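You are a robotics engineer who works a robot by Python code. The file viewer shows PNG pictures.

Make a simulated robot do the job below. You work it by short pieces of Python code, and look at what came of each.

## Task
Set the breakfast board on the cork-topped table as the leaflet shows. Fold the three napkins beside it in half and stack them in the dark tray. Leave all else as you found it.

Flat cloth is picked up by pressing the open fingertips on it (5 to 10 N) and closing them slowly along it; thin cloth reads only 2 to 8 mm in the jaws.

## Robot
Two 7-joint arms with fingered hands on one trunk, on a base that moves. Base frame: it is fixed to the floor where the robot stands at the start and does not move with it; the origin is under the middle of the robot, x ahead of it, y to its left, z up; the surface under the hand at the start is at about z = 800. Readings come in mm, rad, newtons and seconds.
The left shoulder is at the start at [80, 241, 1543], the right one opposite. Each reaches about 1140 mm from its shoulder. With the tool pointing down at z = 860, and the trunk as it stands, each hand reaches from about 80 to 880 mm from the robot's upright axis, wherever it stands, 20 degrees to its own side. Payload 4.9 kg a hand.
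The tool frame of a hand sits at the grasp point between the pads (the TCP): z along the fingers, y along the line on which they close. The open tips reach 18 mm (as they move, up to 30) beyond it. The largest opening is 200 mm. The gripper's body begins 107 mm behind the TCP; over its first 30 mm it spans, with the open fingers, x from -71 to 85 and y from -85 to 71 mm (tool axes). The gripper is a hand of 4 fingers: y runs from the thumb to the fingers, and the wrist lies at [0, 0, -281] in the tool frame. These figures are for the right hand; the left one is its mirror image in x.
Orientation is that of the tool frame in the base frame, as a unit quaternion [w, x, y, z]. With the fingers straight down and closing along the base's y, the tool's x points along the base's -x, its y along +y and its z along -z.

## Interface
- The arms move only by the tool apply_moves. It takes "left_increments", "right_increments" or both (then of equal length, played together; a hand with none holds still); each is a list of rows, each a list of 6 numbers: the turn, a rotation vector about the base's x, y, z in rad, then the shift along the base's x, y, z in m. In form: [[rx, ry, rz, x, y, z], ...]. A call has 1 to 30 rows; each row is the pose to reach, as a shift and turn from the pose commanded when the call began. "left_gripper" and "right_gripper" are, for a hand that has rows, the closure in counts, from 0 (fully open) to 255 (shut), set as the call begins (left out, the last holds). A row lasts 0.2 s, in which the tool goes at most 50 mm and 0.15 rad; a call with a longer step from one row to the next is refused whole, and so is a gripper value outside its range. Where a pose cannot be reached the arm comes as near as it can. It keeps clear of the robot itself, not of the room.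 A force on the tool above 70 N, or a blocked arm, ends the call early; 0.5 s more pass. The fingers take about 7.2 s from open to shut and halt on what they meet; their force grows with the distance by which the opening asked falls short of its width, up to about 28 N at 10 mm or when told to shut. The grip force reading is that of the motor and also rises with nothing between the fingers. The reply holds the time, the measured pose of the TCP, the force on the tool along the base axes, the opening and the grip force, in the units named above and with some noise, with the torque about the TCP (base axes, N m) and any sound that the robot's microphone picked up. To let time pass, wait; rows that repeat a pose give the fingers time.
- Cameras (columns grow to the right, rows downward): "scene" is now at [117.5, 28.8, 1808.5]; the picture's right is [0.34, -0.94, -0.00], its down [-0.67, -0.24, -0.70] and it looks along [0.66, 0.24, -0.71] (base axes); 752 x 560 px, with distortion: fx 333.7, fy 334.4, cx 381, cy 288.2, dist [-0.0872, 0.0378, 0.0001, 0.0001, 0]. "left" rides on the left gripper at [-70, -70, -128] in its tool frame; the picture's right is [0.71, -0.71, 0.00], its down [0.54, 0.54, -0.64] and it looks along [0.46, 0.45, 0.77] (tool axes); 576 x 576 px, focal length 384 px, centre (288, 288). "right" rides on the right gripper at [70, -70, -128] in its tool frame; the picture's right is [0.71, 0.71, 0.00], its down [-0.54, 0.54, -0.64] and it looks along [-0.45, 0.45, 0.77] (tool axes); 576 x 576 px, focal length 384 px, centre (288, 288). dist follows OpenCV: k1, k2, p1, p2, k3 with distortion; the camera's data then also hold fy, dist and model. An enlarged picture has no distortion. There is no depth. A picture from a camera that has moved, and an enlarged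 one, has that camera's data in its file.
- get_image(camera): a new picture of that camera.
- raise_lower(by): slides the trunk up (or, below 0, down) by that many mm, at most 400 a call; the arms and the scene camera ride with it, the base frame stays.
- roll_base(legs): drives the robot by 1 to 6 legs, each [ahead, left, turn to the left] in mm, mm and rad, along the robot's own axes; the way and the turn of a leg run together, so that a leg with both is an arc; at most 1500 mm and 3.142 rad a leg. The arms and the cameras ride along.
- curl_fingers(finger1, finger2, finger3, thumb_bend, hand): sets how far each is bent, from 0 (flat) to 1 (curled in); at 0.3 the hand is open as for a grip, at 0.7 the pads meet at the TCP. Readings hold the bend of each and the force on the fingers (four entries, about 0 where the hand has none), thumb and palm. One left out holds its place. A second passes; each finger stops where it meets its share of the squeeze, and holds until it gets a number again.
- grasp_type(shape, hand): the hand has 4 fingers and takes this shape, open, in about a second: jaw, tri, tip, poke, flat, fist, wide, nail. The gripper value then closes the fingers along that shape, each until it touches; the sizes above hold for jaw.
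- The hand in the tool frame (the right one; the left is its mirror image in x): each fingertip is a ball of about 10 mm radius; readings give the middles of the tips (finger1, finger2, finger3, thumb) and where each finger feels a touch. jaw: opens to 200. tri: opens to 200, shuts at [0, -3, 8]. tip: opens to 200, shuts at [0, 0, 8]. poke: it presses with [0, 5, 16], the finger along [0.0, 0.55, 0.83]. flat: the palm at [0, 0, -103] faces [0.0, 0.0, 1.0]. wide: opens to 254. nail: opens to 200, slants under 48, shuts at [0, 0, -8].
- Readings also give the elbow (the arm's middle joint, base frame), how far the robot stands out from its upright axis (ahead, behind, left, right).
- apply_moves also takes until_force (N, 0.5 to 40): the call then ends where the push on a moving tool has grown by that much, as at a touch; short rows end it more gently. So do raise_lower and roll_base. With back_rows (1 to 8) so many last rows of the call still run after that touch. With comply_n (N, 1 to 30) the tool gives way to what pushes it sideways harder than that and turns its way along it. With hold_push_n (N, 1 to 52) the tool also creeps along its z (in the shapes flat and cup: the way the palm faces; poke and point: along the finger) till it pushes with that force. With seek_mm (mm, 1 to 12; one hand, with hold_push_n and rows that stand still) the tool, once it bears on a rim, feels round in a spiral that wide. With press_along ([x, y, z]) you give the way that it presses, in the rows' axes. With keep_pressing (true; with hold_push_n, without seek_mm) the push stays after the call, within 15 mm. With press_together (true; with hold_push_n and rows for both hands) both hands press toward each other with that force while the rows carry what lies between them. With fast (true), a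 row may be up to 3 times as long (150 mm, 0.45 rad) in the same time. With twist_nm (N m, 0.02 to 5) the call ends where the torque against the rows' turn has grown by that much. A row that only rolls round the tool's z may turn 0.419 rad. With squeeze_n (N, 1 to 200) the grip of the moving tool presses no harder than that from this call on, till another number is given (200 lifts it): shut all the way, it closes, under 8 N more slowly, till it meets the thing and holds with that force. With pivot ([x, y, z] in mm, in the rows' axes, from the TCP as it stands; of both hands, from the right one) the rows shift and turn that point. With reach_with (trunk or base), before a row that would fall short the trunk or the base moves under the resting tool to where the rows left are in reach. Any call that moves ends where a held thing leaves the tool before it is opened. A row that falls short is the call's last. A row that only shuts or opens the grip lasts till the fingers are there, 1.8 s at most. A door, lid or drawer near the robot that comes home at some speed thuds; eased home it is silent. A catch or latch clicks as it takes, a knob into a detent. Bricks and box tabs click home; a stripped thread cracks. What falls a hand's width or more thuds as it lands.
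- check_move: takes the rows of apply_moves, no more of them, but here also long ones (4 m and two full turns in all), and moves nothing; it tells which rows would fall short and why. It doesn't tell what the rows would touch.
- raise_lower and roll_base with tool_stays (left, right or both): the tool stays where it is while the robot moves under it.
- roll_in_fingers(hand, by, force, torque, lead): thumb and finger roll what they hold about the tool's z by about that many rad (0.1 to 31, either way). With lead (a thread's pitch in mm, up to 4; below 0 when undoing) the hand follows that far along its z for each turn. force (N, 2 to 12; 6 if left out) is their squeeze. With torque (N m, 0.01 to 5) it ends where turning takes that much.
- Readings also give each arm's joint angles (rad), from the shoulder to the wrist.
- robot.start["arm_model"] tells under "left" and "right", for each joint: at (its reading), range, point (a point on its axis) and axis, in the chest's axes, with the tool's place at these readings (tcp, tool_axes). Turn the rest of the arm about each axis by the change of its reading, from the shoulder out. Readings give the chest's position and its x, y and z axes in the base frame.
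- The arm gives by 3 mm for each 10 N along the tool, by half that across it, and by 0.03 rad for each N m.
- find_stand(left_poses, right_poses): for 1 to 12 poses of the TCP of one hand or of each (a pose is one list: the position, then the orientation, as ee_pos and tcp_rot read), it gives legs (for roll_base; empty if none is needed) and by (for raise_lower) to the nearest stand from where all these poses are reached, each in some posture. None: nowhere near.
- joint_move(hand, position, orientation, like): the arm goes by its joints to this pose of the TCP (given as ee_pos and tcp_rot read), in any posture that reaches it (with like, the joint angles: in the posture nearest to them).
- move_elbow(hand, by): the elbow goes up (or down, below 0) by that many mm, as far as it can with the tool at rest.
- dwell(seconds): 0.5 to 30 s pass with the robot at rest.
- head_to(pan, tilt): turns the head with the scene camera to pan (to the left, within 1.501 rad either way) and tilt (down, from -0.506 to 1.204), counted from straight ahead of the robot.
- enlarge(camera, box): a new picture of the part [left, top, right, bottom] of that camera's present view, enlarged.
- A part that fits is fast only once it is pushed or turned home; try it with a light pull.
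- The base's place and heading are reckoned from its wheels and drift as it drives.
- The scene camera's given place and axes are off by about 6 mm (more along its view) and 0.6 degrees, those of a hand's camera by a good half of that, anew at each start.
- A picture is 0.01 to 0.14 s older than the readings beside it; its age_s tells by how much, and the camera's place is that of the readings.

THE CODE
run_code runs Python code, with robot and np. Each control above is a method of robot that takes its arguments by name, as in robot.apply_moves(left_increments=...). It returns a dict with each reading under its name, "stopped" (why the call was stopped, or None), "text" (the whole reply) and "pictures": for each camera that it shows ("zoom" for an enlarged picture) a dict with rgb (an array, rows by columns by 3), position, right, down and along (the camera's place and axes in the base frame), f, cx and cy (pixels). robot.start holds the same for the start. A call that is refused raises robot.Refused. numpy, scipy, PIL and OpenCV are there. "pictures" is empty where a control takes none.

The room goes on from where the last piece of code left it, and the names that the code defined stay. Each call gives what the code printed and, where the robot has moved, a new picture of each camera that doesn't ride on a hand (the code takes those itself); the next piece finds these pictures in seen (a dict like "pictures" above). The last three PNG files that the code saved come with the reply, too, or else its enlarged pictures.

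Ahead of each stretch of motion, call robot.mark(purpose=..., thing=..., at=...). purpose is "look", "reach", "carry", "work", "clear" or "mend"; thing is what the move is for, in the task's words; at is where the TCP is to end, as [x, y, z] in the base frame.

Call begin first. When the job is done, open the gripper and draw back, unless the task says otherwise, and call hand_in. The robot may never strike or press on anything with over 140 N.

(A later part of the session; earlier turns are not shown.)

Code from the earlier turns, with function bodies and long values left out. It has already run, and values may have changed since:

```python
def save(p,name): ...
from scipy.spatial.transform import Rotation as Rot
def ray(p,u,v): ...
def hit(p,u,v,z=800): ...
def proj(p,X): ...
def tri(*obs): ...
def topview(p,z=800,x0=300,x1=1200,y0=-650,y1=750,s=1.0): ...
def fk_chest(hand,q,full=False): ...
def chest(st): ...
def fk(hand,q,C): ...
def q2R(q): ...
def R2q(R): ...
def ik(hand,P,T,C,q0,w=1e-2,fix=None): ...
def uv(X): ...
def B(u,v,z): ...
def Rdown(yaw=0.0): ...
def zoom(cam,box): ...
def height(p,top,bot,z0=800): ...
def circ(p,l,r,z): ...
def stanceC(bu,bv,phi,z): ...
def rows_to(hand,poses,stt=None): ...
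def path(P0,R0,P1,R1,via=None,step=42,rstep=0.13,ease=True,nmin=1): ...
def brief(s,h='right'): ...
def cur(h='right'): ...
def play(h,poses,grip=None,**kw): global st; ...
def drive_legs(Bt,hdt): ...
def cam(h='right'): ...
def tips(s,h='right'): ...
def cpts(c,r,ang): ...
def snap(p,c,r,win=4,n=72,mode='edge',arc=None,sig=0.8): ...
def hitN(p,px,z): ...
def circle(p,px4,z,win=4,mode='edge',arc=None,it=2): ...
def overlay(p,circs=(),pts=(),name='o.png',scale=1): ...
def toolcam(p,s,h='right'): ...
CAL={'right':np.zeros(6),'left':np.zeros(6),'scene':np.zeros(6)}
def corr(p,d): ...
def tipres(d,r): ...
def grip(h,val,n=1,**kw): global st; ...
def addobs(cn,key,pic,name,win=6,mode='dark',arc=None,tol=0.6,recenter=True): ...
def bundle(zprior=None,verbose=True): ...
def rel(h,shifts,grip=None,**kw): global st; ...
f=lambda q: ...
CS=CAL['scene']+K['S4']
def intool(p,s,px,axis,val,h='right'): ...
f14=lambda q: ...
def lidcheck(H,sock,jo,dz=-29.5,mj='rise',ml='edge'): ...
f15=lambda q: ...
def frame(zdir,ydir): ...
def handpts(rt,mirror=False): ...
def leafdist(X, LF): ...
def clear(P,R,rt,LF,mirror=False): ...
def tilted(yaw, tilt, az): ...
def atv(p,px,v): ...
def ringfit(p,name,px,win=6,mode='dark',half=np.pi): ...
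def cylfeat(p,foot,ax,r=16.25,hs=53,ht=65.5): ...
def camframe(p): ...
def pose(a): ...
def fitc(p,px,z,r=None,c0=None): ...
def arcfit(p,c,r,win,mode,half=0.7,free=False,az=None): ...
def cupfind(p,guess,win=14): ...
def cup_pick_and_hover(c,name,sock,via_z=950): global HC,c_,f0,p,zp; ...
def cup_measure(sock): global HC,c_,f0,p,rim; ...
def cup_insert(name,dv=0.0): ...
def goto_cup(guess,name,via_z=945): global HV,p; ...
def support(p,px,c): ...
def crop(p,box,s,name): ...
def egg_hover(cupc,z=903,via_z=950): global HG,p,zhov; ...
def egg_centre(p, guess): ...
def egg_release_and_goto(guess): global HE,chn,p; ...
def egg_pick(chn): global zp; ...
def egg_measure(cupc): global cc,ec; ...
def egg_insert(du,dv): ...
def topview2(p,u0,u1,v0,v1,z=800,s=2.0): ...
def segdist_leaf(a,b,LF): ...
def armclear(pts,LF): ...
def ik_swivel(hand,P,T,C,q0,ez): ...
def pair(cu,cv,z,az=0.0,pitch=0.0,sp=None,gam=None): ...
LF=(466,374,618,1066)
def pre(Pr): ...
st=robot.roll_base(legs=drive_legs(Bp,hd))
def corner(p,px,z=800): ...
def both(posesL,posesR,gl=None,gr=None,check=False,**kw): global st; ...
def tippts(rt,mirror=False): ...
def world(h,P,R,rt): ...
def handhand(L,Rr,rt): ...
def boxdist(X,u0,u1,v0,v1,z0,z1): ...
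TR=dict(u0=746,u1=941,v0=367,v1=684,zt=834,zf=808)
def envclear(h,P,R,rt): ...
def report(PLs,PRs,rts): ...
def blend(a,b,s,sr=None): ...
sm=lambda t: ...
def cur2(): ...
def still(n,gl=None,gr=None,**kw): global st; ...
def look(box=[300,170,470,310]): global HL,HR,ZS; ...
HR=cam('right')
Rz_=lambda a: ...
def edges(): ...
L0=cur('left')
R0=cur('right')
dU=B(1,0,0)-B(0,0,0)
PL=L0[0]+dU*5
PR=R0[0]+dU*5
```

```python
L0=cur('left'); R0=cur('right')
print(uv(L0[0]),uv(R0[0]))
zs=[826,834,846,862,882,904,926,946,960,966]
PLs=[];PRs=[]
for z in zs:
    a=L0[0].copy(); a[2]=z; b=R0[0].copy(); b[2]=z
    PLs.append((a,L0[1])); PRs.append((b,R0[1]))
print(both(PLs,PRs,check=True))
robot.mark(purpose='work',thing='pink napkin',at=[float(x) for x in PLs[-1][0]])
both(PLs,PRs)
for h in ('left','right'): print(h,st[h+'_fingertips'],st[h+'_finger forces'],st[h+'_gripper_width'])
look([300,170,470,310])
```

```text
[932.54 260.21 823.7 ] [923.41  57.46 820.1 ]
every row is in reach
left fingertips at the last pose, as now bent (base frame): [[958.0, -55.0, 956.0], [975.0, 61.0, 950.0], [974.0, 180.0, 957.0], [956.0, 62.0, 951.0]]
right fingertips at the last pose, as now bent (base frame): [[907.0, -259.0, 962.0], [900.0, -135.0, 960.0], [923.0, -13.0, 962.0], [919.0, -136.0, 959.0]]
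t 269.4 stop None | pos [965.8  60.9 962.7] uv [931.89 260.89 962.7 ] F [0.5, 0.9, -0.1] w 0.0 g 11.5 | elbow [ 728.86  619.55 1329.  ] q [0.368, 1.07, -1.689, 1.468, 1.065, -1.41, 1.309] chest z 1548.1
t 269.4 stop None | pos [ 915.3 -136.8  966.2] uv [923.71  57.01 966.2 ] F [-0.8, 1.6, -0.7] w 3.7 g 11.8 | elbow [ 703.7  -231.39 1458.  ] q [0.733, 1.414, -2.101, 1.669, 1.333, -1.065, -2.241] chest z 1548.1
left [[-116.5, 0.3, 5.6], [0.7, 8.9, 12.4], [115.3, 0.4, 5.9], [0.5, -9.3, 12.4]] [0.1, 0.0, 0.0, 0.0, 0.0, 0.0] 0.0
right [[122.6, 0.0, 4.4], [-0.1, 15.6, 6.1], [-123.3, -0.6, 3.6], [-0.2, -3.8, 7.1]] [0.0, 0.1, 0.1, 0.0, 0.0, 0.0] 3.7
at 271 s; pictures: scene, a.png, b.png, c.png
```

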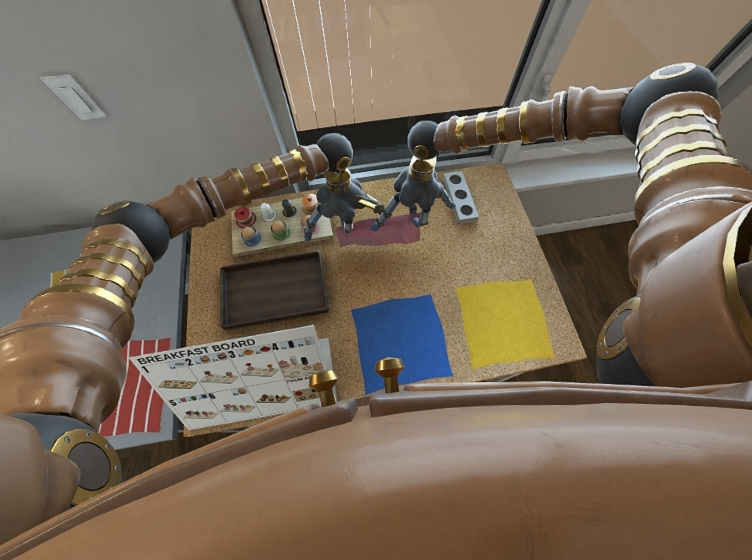

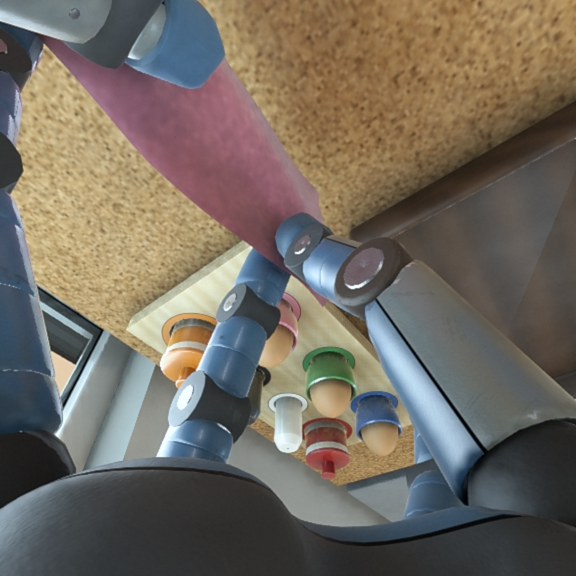

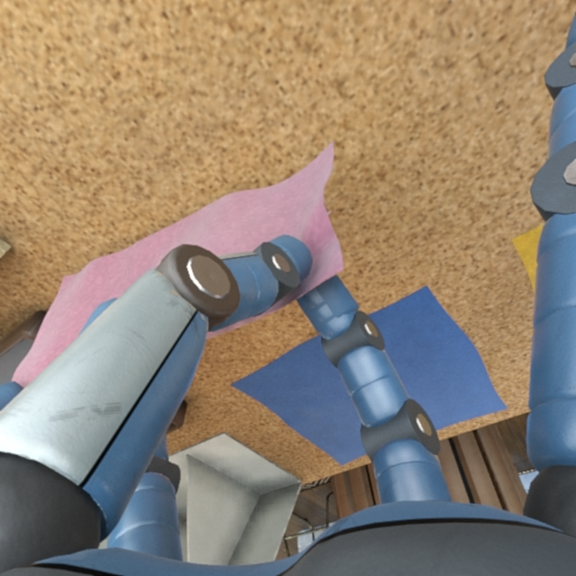

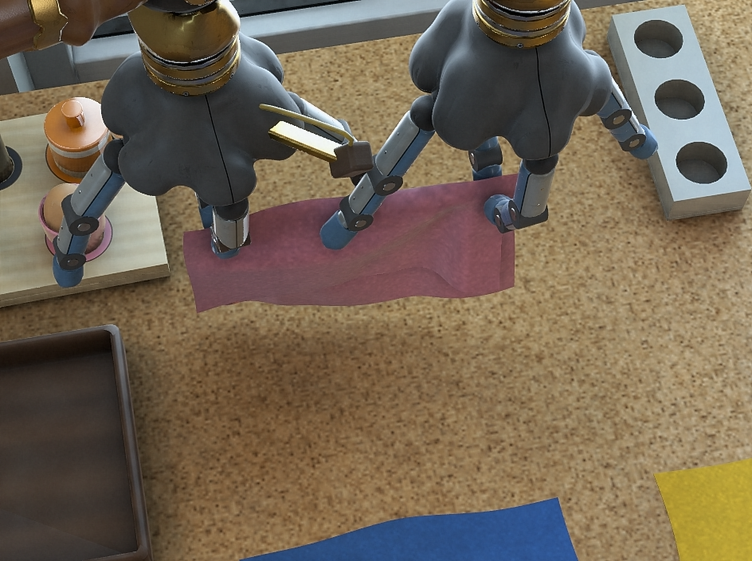

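```python
Z1=zoom('scene',[330,195,430,270]); save(Z1,'c.png')
Z2=zoom('right',[200,100,420,320]); save(Z2,'b.png')
Z3=zoom('left',[200,130,400,330]); save(Z3,'a.png')
print(TR)
```

```text
{'u0': 746, 'u1': 941, 'v0': 367, 'v1': 684, 'zt': 834, 'zf': 808}
at 275 s; pictures: c.png, b.png, a.png
```

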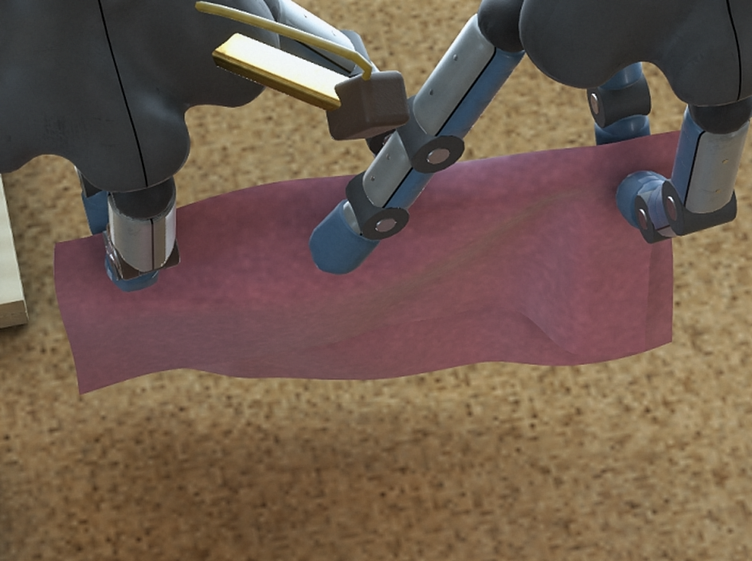

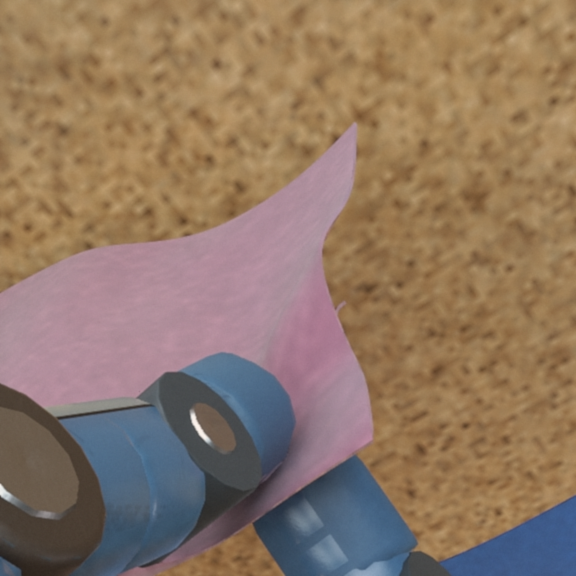

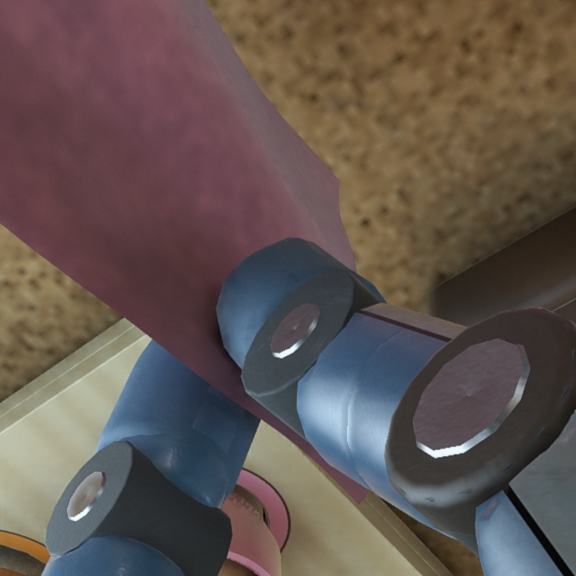

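```python
Zs=corr(Z1,CS); Zr=corr(Z2,CAL['right']); Zl=Z3
for n,o in (('NL',((Zs,80,393),(Zl,339,182))),('NR',((Zs,672,342),(Zr,343,303))),('apexL',((Zs,54,243),(Zl,362,503)))):
    X,e=tri(*o); print(n,uv(X).round(1),e)
o,d=ray(Zr,355,122)
for z in (830,840,850,860): print(z,uv(hit(Zr,355,122,z)).round())
for z in (955,960,965,970,975): print(z,uv(hit(Zr,372,440,z)).round())
print(uv(cur('left')[0]),uv(cur('right')[0]))
for h in ('left','right'):
    P,R=cur(h); print(h,[uv(P+R@np.array(t)).round(1) for t in st[h+'_fingertips']])
```

```text
NL [928.7 290.4 850.1] [1.4, 1.4]
NR [890.9  45.2 876.9] [5.6, 5.6]
apexL [930.1 287.8 962.4] [1.2, 1.2]
830 [911.  31. 830.]
840 [914.  30. 840.]
850 [918.  28. 850.]
860 [921.  27. 860.]
955 [910.  42. 955.]
960 [913.  40. 960.]
965 [917.  39. 965.]
970 [920.  37. 970.]
975 [924.  36. 975.]
[931.89 260.89 962.7 ] [923.71  57.01 966.2 ]
left [array([948.7, 145.6, 957.2]), array([940.7, 262.9, 950.4]), array([916. , 375.1, 956.7]), array([922.7, 260.1, 950.2])]
right [array([941.4, -64.3, 961.3]), array([908.2,  54.9, 960.1]), array([906.5, 179.1, 963.1]), array([927.4,  57.8, 959.1])]
at 275 s; pictures: none, as the robot has not moved
```

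```python
for n,o in (('FR',((Zs,672,342),(Zr,355,122))),('NR',((Zs,647,349),(Zr,343,303))),('NR2',((Zs,647,349),(Zr,355,122)))):
    X,e=tri(*o); print(n,uv(X).round(1),e)
Z4=zoom('scene',[395,205,430,250]); save(Z4,'a.png')
Z5=zoom('scene',[330,220,375,255]); save(Z5,'b.png')
Z6=zoom('right',[0,200,200,400]); save(Z6,'c.png')
```

```text
FR [912.5  29.9 835.5] [0.1, 0.1]
NR [890.4  50.8 872.1] [0.6, 0.6]
NR2 [912.5  35.4 830.1] [5.1, 5.1]
at 280 s; pictures: a.png, b.png, c.png
```

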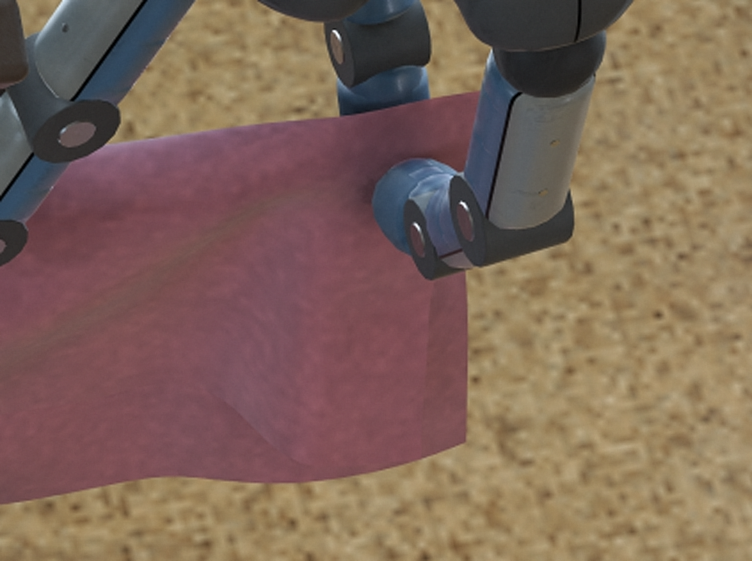

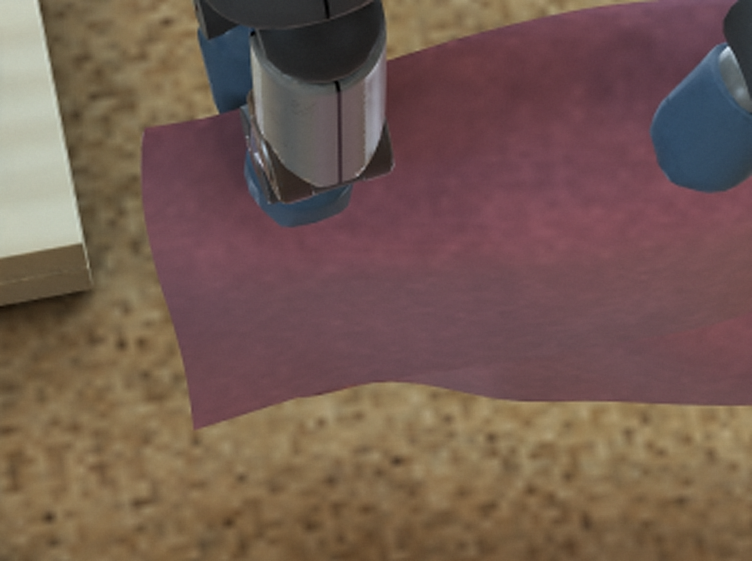

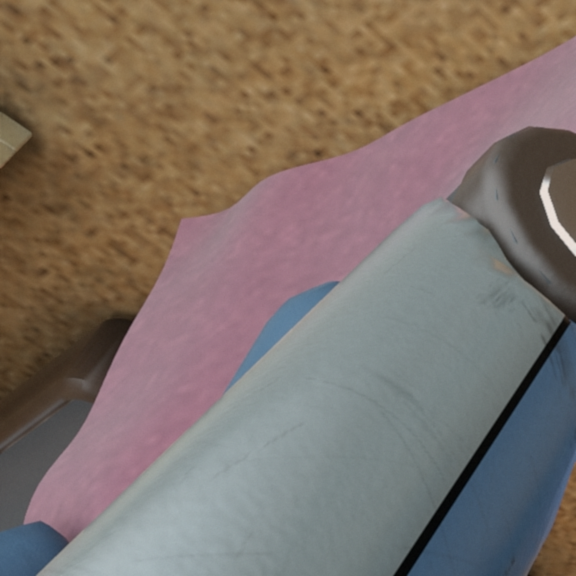

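```python
Z6c=corr(Z6,CAL['right'])
for z in (820,830,840,850,860): print(z,uv(hit(Z6c,180,220,z)).round())
X,e=tri((Zs,80,393),(Z6c,180,220)); print(uv(X),e)
X,e=tri((Zl,339,182),(Z6c,180,220)); print(uv(X),e)
import PIL.Image as Im
def enh(p,name,lo=2,hi=98,box=None):
    a=p['rgb'].astype(float)
    m=(a[...,0]>a[...,1]*1.25)&(a[...,2]>a[...,1]*0.95)
    g=a[...,0]
    l,h=np.percentile(g[m],[lo,hi]); o=np.clip((g-l)/(h-l),0,1)*255
    Im.fromarray(o.astype(np.uint8)).save(name)
enh(Z1,'a.png'); enh(Z4,'b.png')
```

```text
820 [955. 286. 820.]
830 [957. 276. 830.]
840 [959. 265. 840.]
850 [961. 254. 850.]
860 [962. 243. 860.]
[953.37 292.75 812.91] [1.0, 1.0]
[946.4  321.28 783.93] [3.6, 3.6]
at 280 s; pictures: a.png, b.png
```

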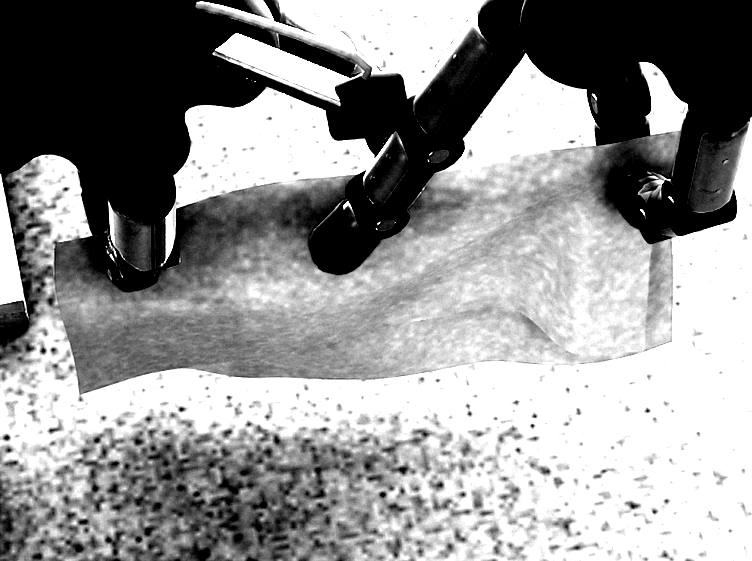

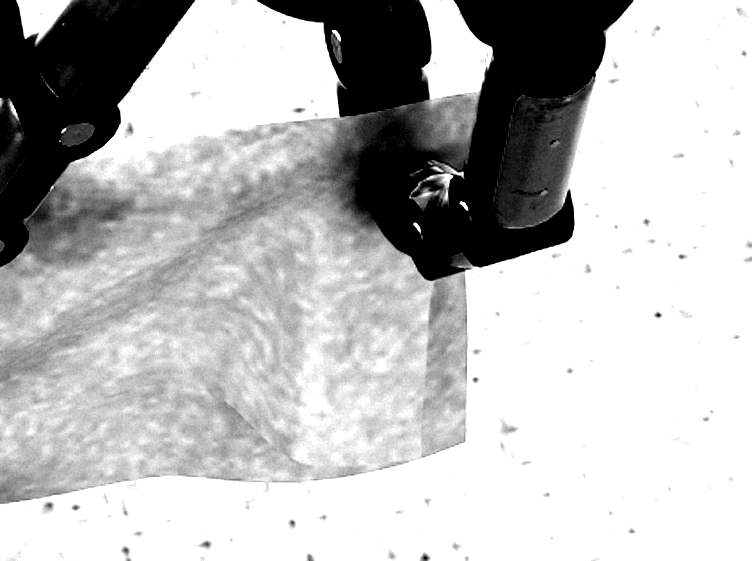

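```python
def pinchpt(h):
    P,R=cur(h); t=np.array(st[h+'_fingertips']); return P+R@((t[1]+t[3])/2)
class Hold:
    def __init__(s,dzR=0.0,az=np.radians(-1)):
        s.L=cur('left'); s.R=cur('right'); s.pl=pinchpt('left'); s.pr=pinchpt('right')
        d=uv(s.pl)-uv(s.pr); s.az0=np.arctan2(-d[0],d[1]); s.sp=np.hypot(d[0],d[1]); s.dzR=dzR; s.az=az
        s.oL=s.L[1].T@(s.pl-s.L[0]); s.oR=s.R[1].T@(s.pr-s.R[0])
    def at(s,u,v,z,az=None,pitch=0.0,dzR=None,dsp=0.0):
        az=s.az if az is None else az; dzR=s.dzR if dzR is None else dzR
        vd=B(-np.sin(az),np.cos(az),0); M=B(u,v,z)
        Q=Rot.from_rotvec(vd*pitch).as_matrix()@Rot.from_rotvec([0,0,az-s.az0]).as_matrix()
        RL=Q@s.L[1]; RR=Q@s.R[1]
        return (M+vd*(s.sp+dsp)/2-RL@s.oL,RL),(M-vd*(s.sp+dsp)/2+np.array([0,0,dzR])-RR@s.oR,RR)
H=Hold(dzR=-9)
print(np.degrees(H.az0),H.sp,uv(H.pl),uv(H.pr))
m0=(uv(H.pl)+uv(H.pr))/2; dz0=H.pr[2]-H.pl[2]
pts=path(np.array([m0[0],m0[1],H.pl[2]]),np.eye(3),np.array([768,522.5,962.]),np.eye(3),via=[[905,190,985],[800,420,985],[768,522.5,985]],step=40)
PLs=[];PRs=[]
for i,(p,_) in enumerate(pts):
    f=sm(min(1,(i+1)/8))
    a,b=H.at(*p,az=H.az0+(H.az-H.az0)*f,dzR=dz0+(H.dzR-dz0)*f); PLs.append(a); PRs.append(b)
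    print(p.round())
report(PLs,PRs,120)
print(both(PLs,PRs,check=True))
```

```text
-3.874524358167946 205.60166498744667 [931.73 261.46 950.3 ] [917.84  56.33 959.61]
[920. 167. 959.]
[909. 186. 974.]
[892. 219. 981.]
[876. 254. 984.]
[860. 288. 985.]
[845. 322. 985.]
[829. 357. 985.]
[814. 392. 985.]
[800. 427. 985.]
[787. 462. 985.]
[776. 498. 984.]
[768. 521. 975.]
[768. 522. 962.]
[926. 269. 972.] [919.  65. 974.] rt 120 hh 8 {'leaf': 224, 'tray': 142, 'board': 79, 'holder': 153}
[915. 288. 986.] [908.  84. 987.] rt 120 hh 8 {'leaf': 201, 'tray': 157, 'board': 82, 'holder': 173}
[898. 321. 994.] [893. 117. 991.] rt 120 hh 8 {'leaf': 170, 'tray': 150, 'board': 84, 'holder': 195}
[881. 356. 996.] [878. 152. 991.] rt 120 hh 8 {'leaf': 144, 'tray': 144, 'board': 88, 'holder': 217}
[864. 390. 997.] [863. 186. 988.] rt 120 hh 8 {'leaf': 123, 'tray': 144, 'board': 92, 'holder': 242}
[847. 425. 997.] [848. 221. 985.] rt 120 hh 8 {'leaf': 108, 'tray': 144, 'board': 99, 'holder': 269}
[831. 459. 997.] [833. 255. 983.] rt 120 hh 8 {'leaf': 94, 'tray': 145, 'board': 106, 'holder': 299}
[816. 494. 997.] [818. 290. 983.] rt 120 hh 8 {'leaf': 80, 'tray': 137, 'board': 104, 'holder': 332}
[802. 529. 997.] [804. 325. 983.] rt 120 hh 8 {'leaf': 68, 'tray': 130, 'board': 112, 'holder': 366}
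[789. 565. 997.] [791. 361. 983.] rt 120 hh 8 {'leaf': 57, 'tray': 131, 'board': 122, 'holder': 400}
[777. 601. 996.] [780. 397. 981.] rt 120 hh 8 {'leaf': 47, 'tray': 135, 'board': 130, 'holder': 435}
[770. 624. 987.] [772. 420. 973.] rt 120 hh 8 {'leaf': 46, 'tray': 130, 'board': 131, 'holder': 454}
[770. 625. 974.] [772. 421. 960.] rt 120 hh 8 {'leaf': 52, 'tray': 118, 'board': 125, 'holder': 451}
every row is in reach
left fingertips at the last pose, as now bent (base frame): [[881.0, 335.0, 968.0], [892.0, 452.0, 961.0], [885.0, 566.0, 968.0], [874.0, 451.0, 962.0]]
right fingertips at the last pose, as now bent (base frame): [[841.0, 128.0, 955.0], [828.0, 253.0, 953.0], [845.0, 374.0, 956.0], [847.0, 251.0, 952.0]]
at 283 s; pictures: scene
```

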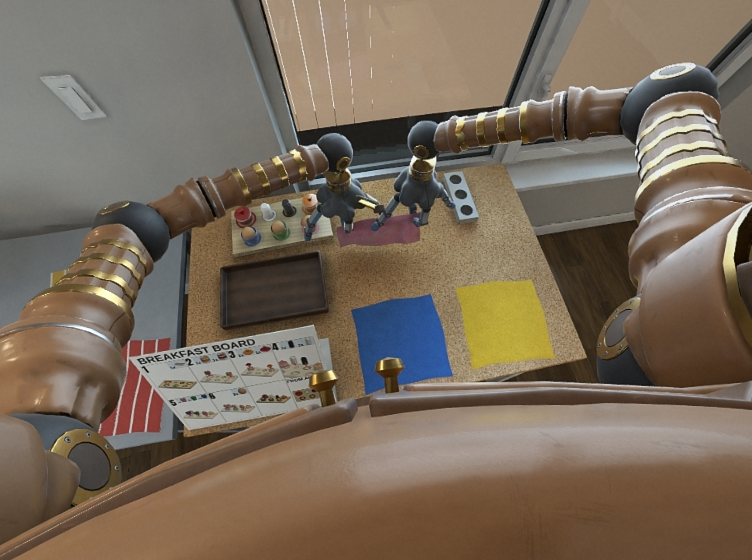

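```python
C=chest(st)
def armcheck(PLs,PRs,every=2):
    for h,Ps in (('left',PLs),('right',PRs)):
        q=np.array(st[h+'_joint angles']); out=[]
        for i,(P,R) in enumerate(Ps):
            r=ik(h,P,R,chest(st),q); q=r[0]; _,_,pts=fk(h,q,chest(st))
            if i%every==0 or i==len(Ps)-1: out.append((i,round(float(r[1]),1),round(armclear(pts,LF)),int(pts[3][2])))
        print(h,out,q.round(2))
armcheck(PLs,PRs)
```

```text
left [(0, 0.0, 213, 1331), (2, 0.0, 209, 1335), (4, 0.0, 200, 1336), (6, 0.0, 203, 1344), (8, 0.0, 205, 1359), (10, 0.0, 199, 1381), (12, 0.0, 178, 1378)] [ 1.32  1.22 -2.07  2.05  1.01 -1.32  1.08]
right [(0, 0.0, 417, 1459), (2, 0.0, 375, 1464), (4, 0.0, 315, 1451), (6, 0.0, 261, 1435), (8, 0.0, 221, 1421), (10, 0.0, 200, 1409), (12, 0.0, 178, 1394)] [ 0.09  1.26 -1.96  1.64  1.21 -1.22 -1.66]
at 283 s; pictures: none, as the robot has not moved
```

```python
robot.mark(purpose='carry',thing='pink napkin',at=[float(x) for x in PLs[-1][0]])
both(PLs,PRs)
for h in ('left','right'): print(h,st[h+'_fingertips'],st[h+'_gripper_width'],uv(pinchpt(h)))
TB=[205,215,345,335]
look(TB)
```

```text
t 287.3 stop None | pos [883.2 451.  973.7] uv [769.78 625.2  973.7 ] F [-0.6, -0.8, 0.4] w 0.0 g 11.3 | elbow [ 484.59  906.94 1373.  ] q [1.325, 1.211, -2.065, 2.056, 0.998, -1.337, 1.077] chest z 1548.7
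t 287.3 stop None | pos [842.5 251.3 959.5] uv [771.61 421.41 959.5 ] F [0.6, 0.4, 0.3] w 3.7 g 12.6 | elbow [ 775.08   33.31 1398.  ] q [0.098, 1.262, -1.969, 1.66, 1.201, -1.216, -1.641] chest z 1548.7
left [[-116.5, 0.3, 5.6], [1.1, 8.5, 13.4], [115.3, 0.4, 5.9], [0.6, -9.6, 12.4]] 0.0 [769.17 625.97 960.8 ]
right [[122.6, 0.0, 4.4], [-0.1, 15.6, 6.1], [-123.3, -0.6, 3.6], [-0.2, -3.8, 7.1]] 3.7 [765.78 420.45 952.9 ]
at 289 s; pictures: scene, a.png, b.png, c.png
```

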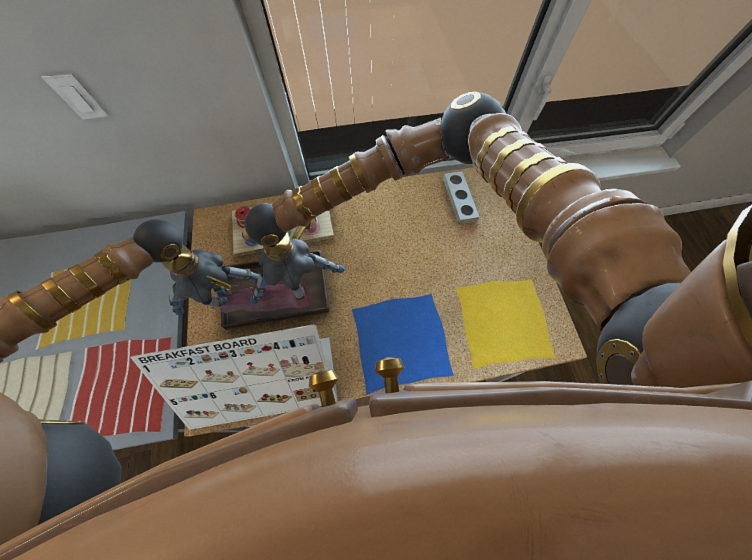

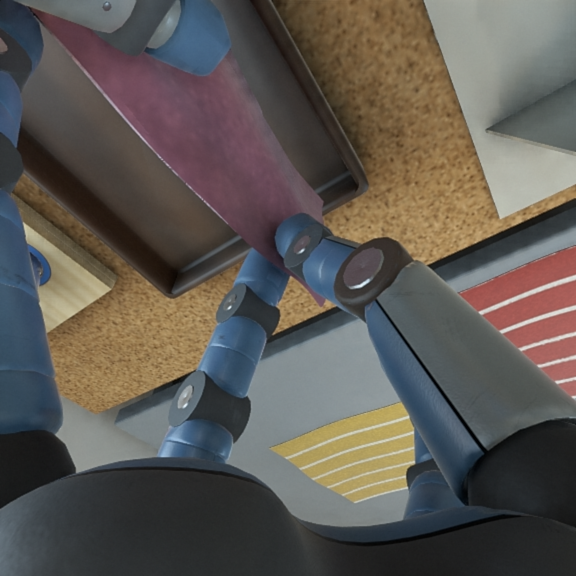

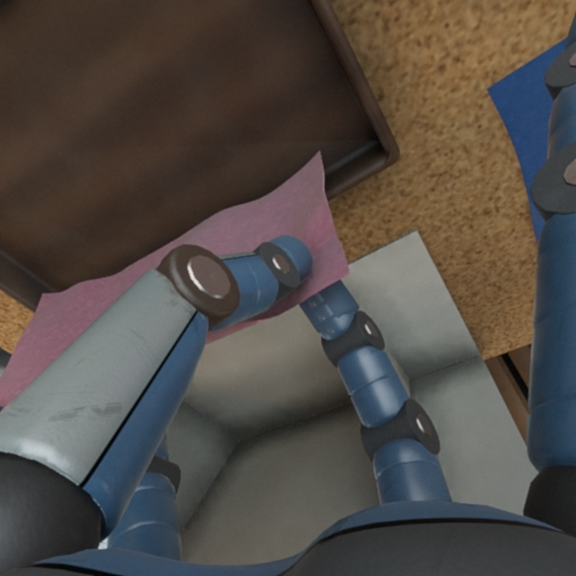

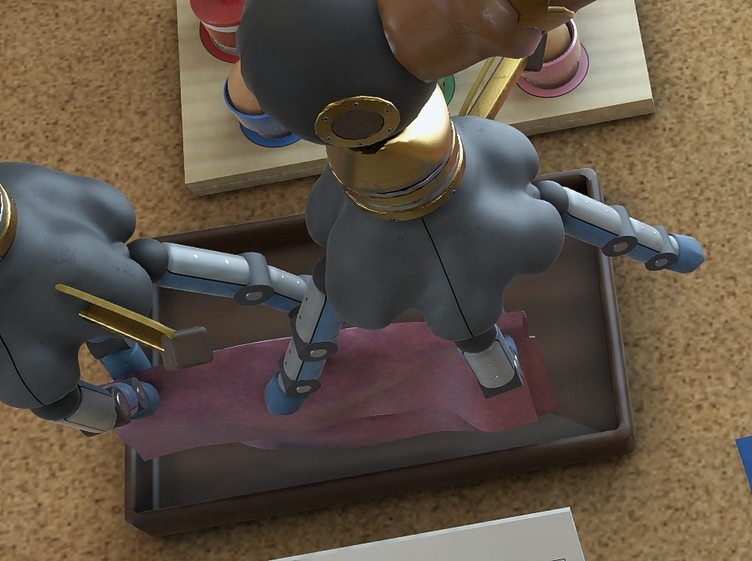

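```python
Z1=zoom('scene',[215,262,320,325]); save(Z1,'c.png')
Z2=zoom('right',[200,100,420,320]); save(Z2,'b.png')
Z3=zoom('left',[200,130,400,330]); save(Z3,'a.png')
Z6=zoom('right',[0,200,200,400]); save(Z6,'d.png')
```

```text
at 294 s; pictures: b.png, a.png, d.png
```

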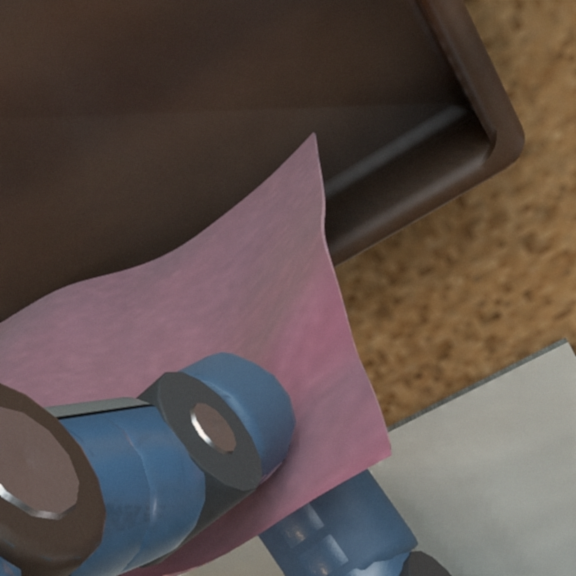

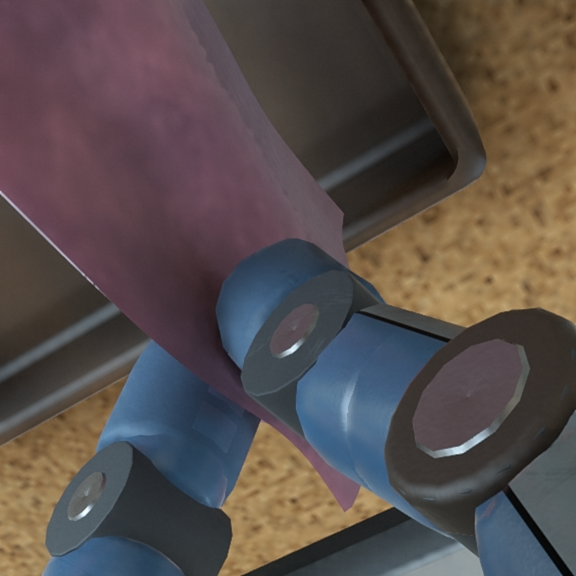

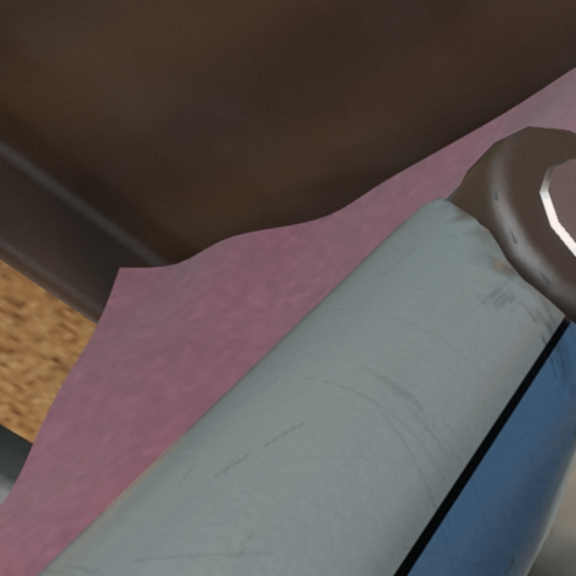

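View c.png

```text
The path c.png is not an absolute path, it should start with `/`. Maybe you meant /c.png?
```

```python
import os; print(os.getcwd()); save(Z1,'a.png'); enh(Z1,'b.png',1,99.9)
```

```text
/workdir/runs/start0
at 294 s; pictures: a.png, b.png
```

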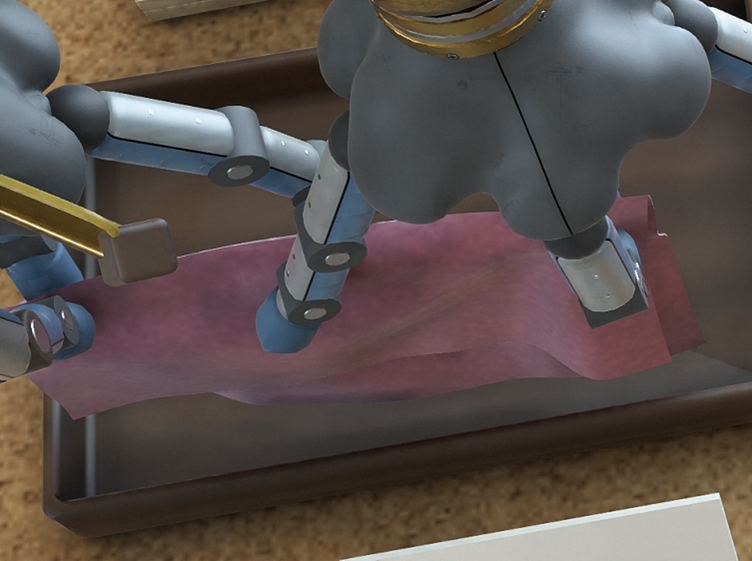

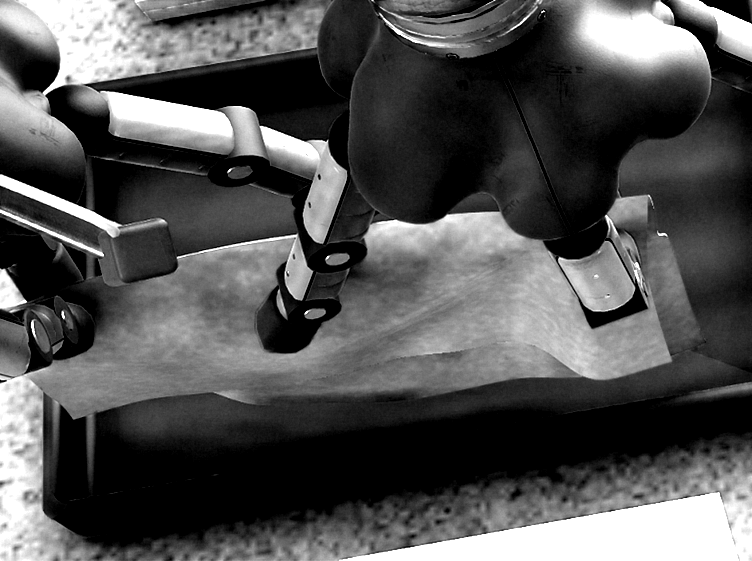

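```python
Zs=corr(Z1,CS); Zr=corr(Z2,CAL['right']); Zl=Z3; Z6c=corr(Z6,CAL['right'])
for n,o in (('FR',((Zs,704,342),(Zr,315,132))),('apexR',((Zs,650,195),(Zr,390,455))),('NL',((Zs,75,419),(Zl,343,214))),('FL?',((Zs,75,419),(Z6c,119,268))),('FL??',((Zl,343,214),(Z6c,119,268)))):
    X,e=tri(*o); print(n,uv(X).round(1),e)
for z in (820,830,840,850,860,870): print(z,'FL',uv(hit(Z6c,119,268,z)).round(),'NR',uv(hit(Zs,671,361,z)).round())
for z in (960,965,970,975,980): print(z,'apexL',uv(hit(Zl,346,511,z)).round())
```

```text
FR [766.  404.  830.8] [0.3, 0.3]
apexR [771.3 398.2 972.1] [0.3, 0.3]
NL [765.1 657.4 872.7] [1.2, 1.2]
FL? [791.1 683.3 815.3] [0.3, 0.3]
FL?? [785.  694.2 802.2] [5.0, 5.0]
820 FL [792. 678. 820.] NR [764. 421. 820.]
830 FL [795. 666. 830.] NR [760. 420. 830.]
840 FL [797. 654. 840.] NR [756. 418. 840.]
850 FL [799. 643. 850.] NR [752. 417. 850.]
860 FL [802. 631. 860.] NR [748. 415. 860.]
870 FL [804. 619. 870.] NR [744. 413. 870.]
960 apexL [774. 663. 960.]
965 apexL [772. 659. 965.]
970 apexL [770. 655. 970.]
975 apexL [768. 650. 975.]
980 apexL [766. 646. 980.]
at 294 s; pictures: none, as the robot has not moved
```

```python
way=[(770,954),(774,945),(783,937),(797,931),(811,925),(816,920),(812,916),(802,913),(793,912)]
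PLs=[];PRs=[]
for u,z in way:
    a,b=H.at(u,522.5,z); PLs.append(a); PRs.append(b)
report(PLs[-2:],PRs[-2:],120)
print(both(PLs,PRs,check=True)[:60])
robot.mark(purpose='carry',thing='pink napkin',at=[float(x) for x in H.at(870,522.5,836)[0][0]])
both(PLs,PRs)
for h in ('left','right'): print(h,st[h+'_fingertips'],st[h+'_gripper_width'],uv(pinchpt(h)))
look([215,250,330,330])
```

```text
[804. 625. 925.] [806. 421. 911.] rt 120 hh 8 {'leaf': 106, 'tray': 60, 'board': 78, 'holder': 428}
[795. 625. 924.] [797. 421. 910.] rt 120 hh 8 {'leaf': 99, 'tray': 62, 'board': 87, 'holder': 430}
every row is in reach
left fingertips at the last pose, as n
t 299.5 stop None | pos [907.7 445.1 924.4] uv [794.97 624.54 924.4 ] F [0.7, 1.2, -0.8] w 0.0 g 12.6 | elbow [ 499.72  888.7  1347.  ] q [1.276, 1.15, -2.084, 1.918, 0.962, -1.272, 1.04] chest z 1547.8
t 299.5 stop None | pos [867.2 245.1 909.6] uv [797.05 420.49 909.6 ] F [1.5, 0.0, -0.2] w 3.7 g 12.1 | elbow [ 765.53   44.56 1373.  ] q [0.07, 1.208, -1.993, 1.51, 1.199, -1.152, -1.735] chest z 1547.8
left [[-116.5, 0.3, 5.6], [1.1, 8.5, 13.4], [115.3, 0.4, 5.9], [0.6, -9.6, 12.4]] 0.0 [794.45 625.27 911.49]
right [[122.6, 0.0, 4.4], [-0.1, 15.6, 6.1], [-123.3, -0.6, 3.6], [-0.2, -3.8, 7.1]] 3.7 [791.23 419.51 903.01]
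at 301 s; pictures: scene, a.png, b.png, c.png
```

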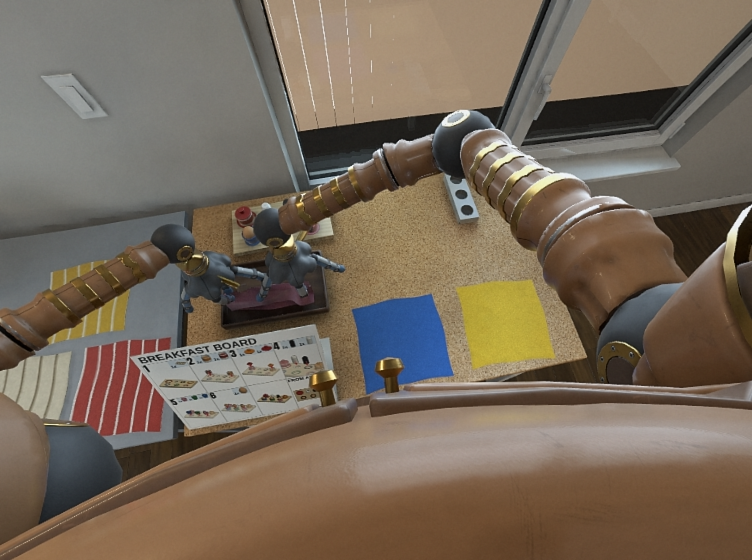

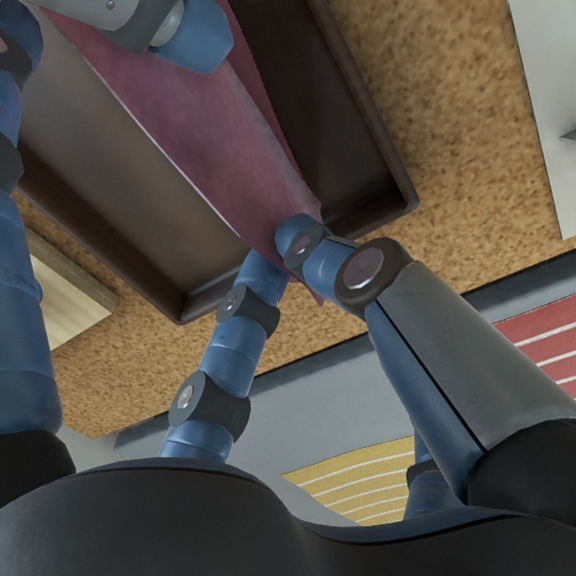

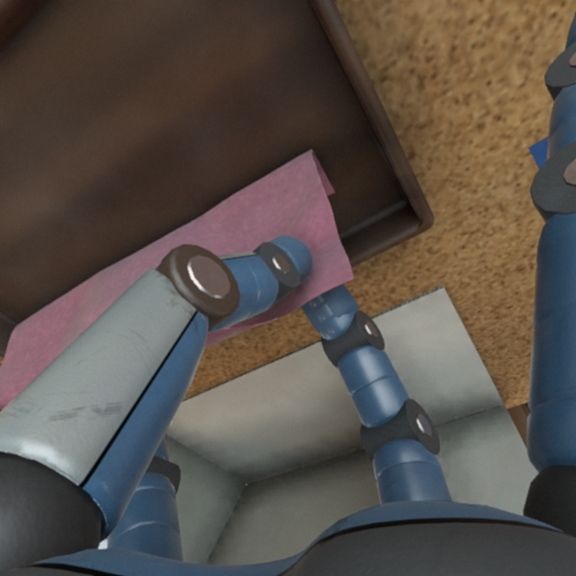

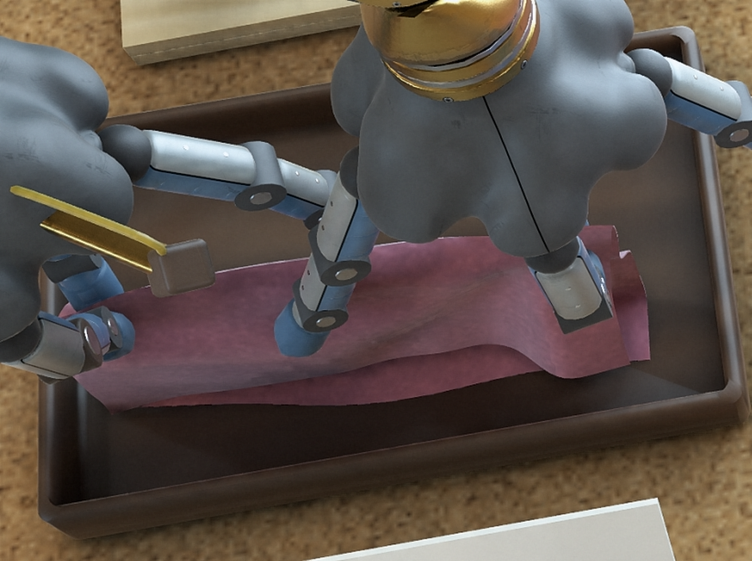

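```python
Zs=corr(ZS,CS)
for px in ((650,359),(540,371),(450,391),(350,404),(230,405),(140,406)):
    print('bottom',uv(hit(Zs,*px,808)).round())
for px in ((629,363),(565,378),(490,345),(400,356),(300,382),(200,395),(108,409)):
    print('top',[uv(hit(Zs,*px,z)).round()[:2] for z in (808,815,822,830)])
for px in ((50,501),(722,392),(683,42)):
    print('tray rim inner',uv(hit(Zs,*px,832)).round())
print(uv(hit(corr(HR,CAL['right']),334,192,808)))
```

```text
bottom [775. 405. 808.]
bottom [779. 458. 808.]
bottom [778. 503. 808.]
bottom [780. 551. 808.]
bottom [791. 608. 808.]
bottom [800. 652. 808.]
top [array([775., 415.]), array([772., 414.]), array([769., 413.]), array([766., 412.])]
top [array([773., 447.]), array([770., 445.]), array([767., 444.]), array([764., 443.])]
top [array([798., 481.]), array([795., 480.]), array([792., 478.]), array([788., 477.])]
top [array([801., 525.]), array([798., 523.]), array([795., 522.]), array([791., 520.])]
top [array([797., 574.]), array([794., 572.]), array([791., 570.]), array([787., 567.])]
top [array([800., 623.]), array([796., 620.]), array([793., 618.]), array([790., 615.])]
top [array([801., 667.]), array([798., 664.]), array([795., 661.]), array([791., 658.])]
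tray rim inner [749. 684. 832.]
tray rim inner [741. 370. 832.]
tray rim inner [935. 364. 832.]
[773.44 404.82 808.  ]
at 301 s; pictures: none, as the robot has not moved
```

```python
way=[(792,906,0),(792,898,0),(797,889,0.01),(806,879,0.03),(817,869,0.05),(829,859,0.07),(842,850,0.09),(854,842,0.11),(863,837,0.12),(867,835,0.12)]
PLs=[];PRs=[]
for u,z,p in way:
    a,b=H.at(u,522.5,z,pitch=p); PLs.append(a); PRs.append(b)
report(PLs[-2:],PRs[-2:],120)
print('tool z',uv(PLs[-1][1][:,2]*100+B(0,0,0)))
print(both(PLs,PRs,check=True)[:60])
both(PLs,PRs)
for h in ('left','right'): print(h,st[h+'_fingertips'],st[h+'_gripper_width'],uv(pinchpt(h)))
look([215,240,330,330])
```

```text
[866. 625. 849.] [868. 421. 834.] rt 120 hh 7 {'leaf': 194, 'tray': -3, 'board': -3, 'holder': 404}
[870. 625. 847.] [872. 421. 832.] rt 120 hh 7 {'leaf': 198, 'tray': -2, 'board': -7, 'holder': 403}
tool z [-10.98   0.29 -99.39]
every row is in reach
left fingertips at the last pose, as n
t 306.7 stop None | pos [981.3 429.8 847. ] uv [870.15 624.92 847.  ] F [-1.0, 0.8, -1.1] w 0.0 g 12.8 | elbow [ 581.57  821.28 1314.  ] q [1.018, 1.056, -1.984, 1.461, 1.124, -1.244, 0.826] chest z 1548.8
t 306.7 stop None | pos [940.  230.  831.8] uv [871.4 420.9 831.8] F [-0.2, 1.6, 0.4] w 3.7 g 11.3 | elbow [ 737.16  100.89 1327.  ] q [-0.066, 1.08, -1.892, 0.983, 1.422, -1.094, -2.192] chest z 1548.8
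left [[-116.5, 0.3, 5.6], [1.1, 8.5, 13.4], [115.3, 0.4, 5.9], [0.6, -9.6, 12.4]] 0.0 [867.99 625.63 834.26]
right [[122.6, 0.0, 4.4], [-0.1, 15.6, 6.1], [-123.3, -0.6, 3.6], [-0.2, -3.8, 7.1]] 3.7 [864.82 419.93 825.96]
at 307 s; pictures: scene, a.png, b.png, c.png
```

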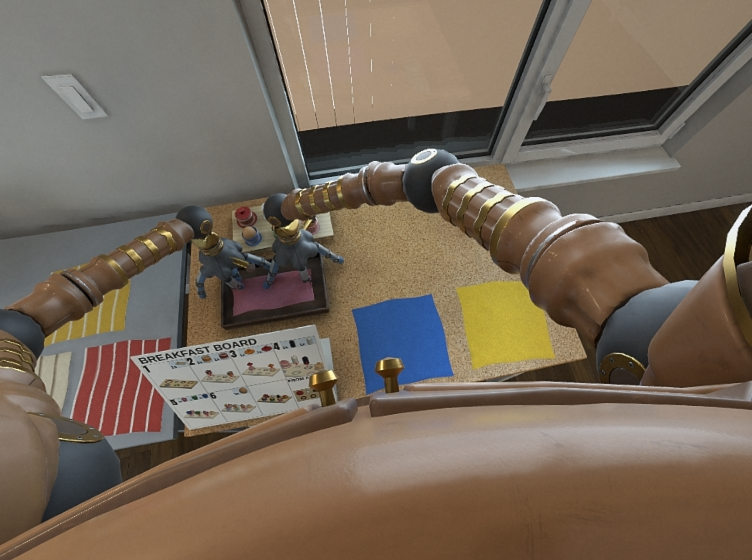

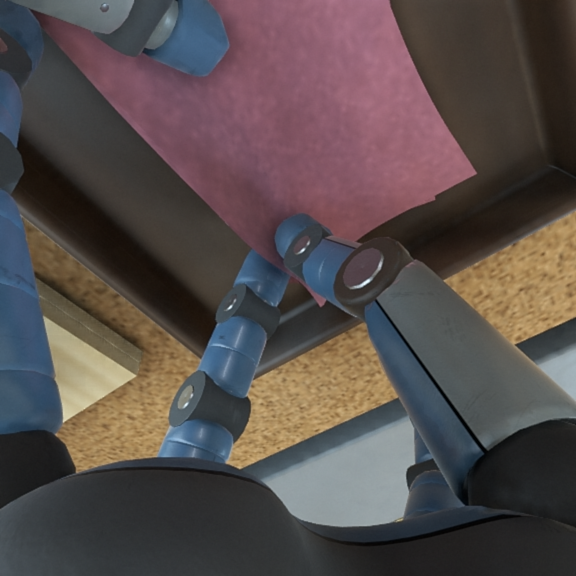

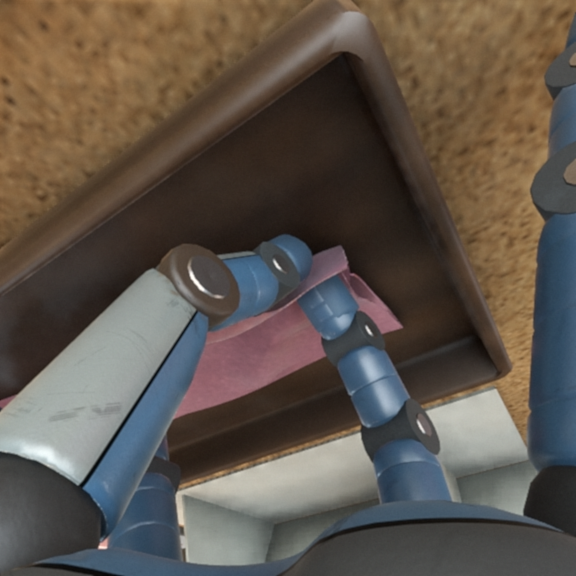

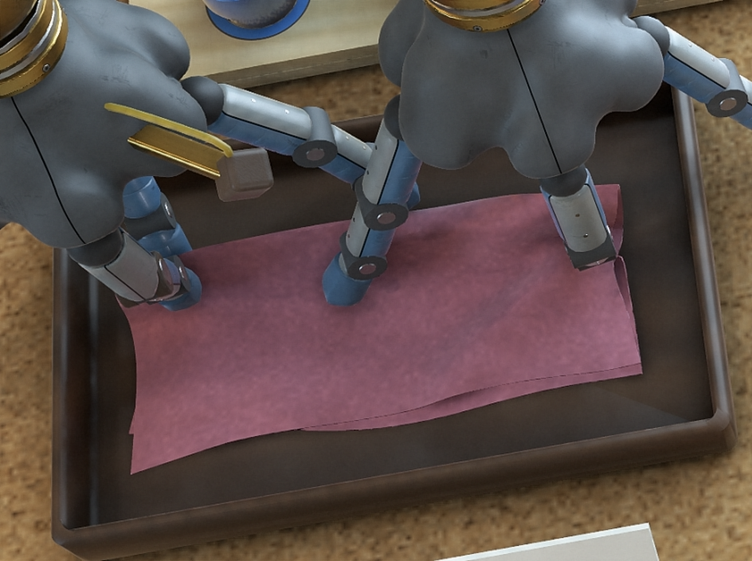

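```python
for h in ('left','right'):
    X,r=world(h,*cur(h),120)
    d=np.minimum(boxdist(X,995,1185,310,660,800,825)-r,boxdist(X,1012,1160,338,632,800,892)-r); i=np.argsort(d)[:3]
    print(h,'board',[(X[k].round(),round(r[k]),round(d[k])) for k in i])
    T=TR; walls=[(T['u0']-9,T['u0'],T['v0']-9,T['v1']+9),(T['u1'],T['u1']+9,T['v0']-9,T['v1']+9),(T['u0'],T['u1'],T['v0']-9,T['v0']),(T['u0'],T['u1'],T['v1'],T['v1']+9)]
    d=np.min([boxdist(X,*w,800,T['zt'])-r for w in walls],0); i=np.argsort(d)[:3]
    print(h,'tray',[(X[k].round(),round(r[k]),round(d[k])) for k in i])
Z1=zoom('scene',[225,190,345,280]); save(Z1,'a.png')
```

```text
left board [(array([1100.,  428.,  826.]), 10, -2), (array([1100.,  428.,  830.]), 11, -1), (array([1101.,  428.,  835.]), 12, 1)]
left tray [(array([861., 432., 852.]), 10, 9), (array([862., 432., 857.]), 11, 13), (array([862., 432., 862.]), 12, 17)]
right board [(array([1060.,  228.,  828.]), 13, -7), (array([1060.,  229.,  823.]), 12, -6), (array([1059.,  229.,  819.]), 12, -5)]
right tray [(array([820., 232., 838.]), 10, -2), (array([820., 231., 843.]), 11, 1), (array([821., 231., 847.]), 12, 4)]
at 307 s; pictures: a.png
```

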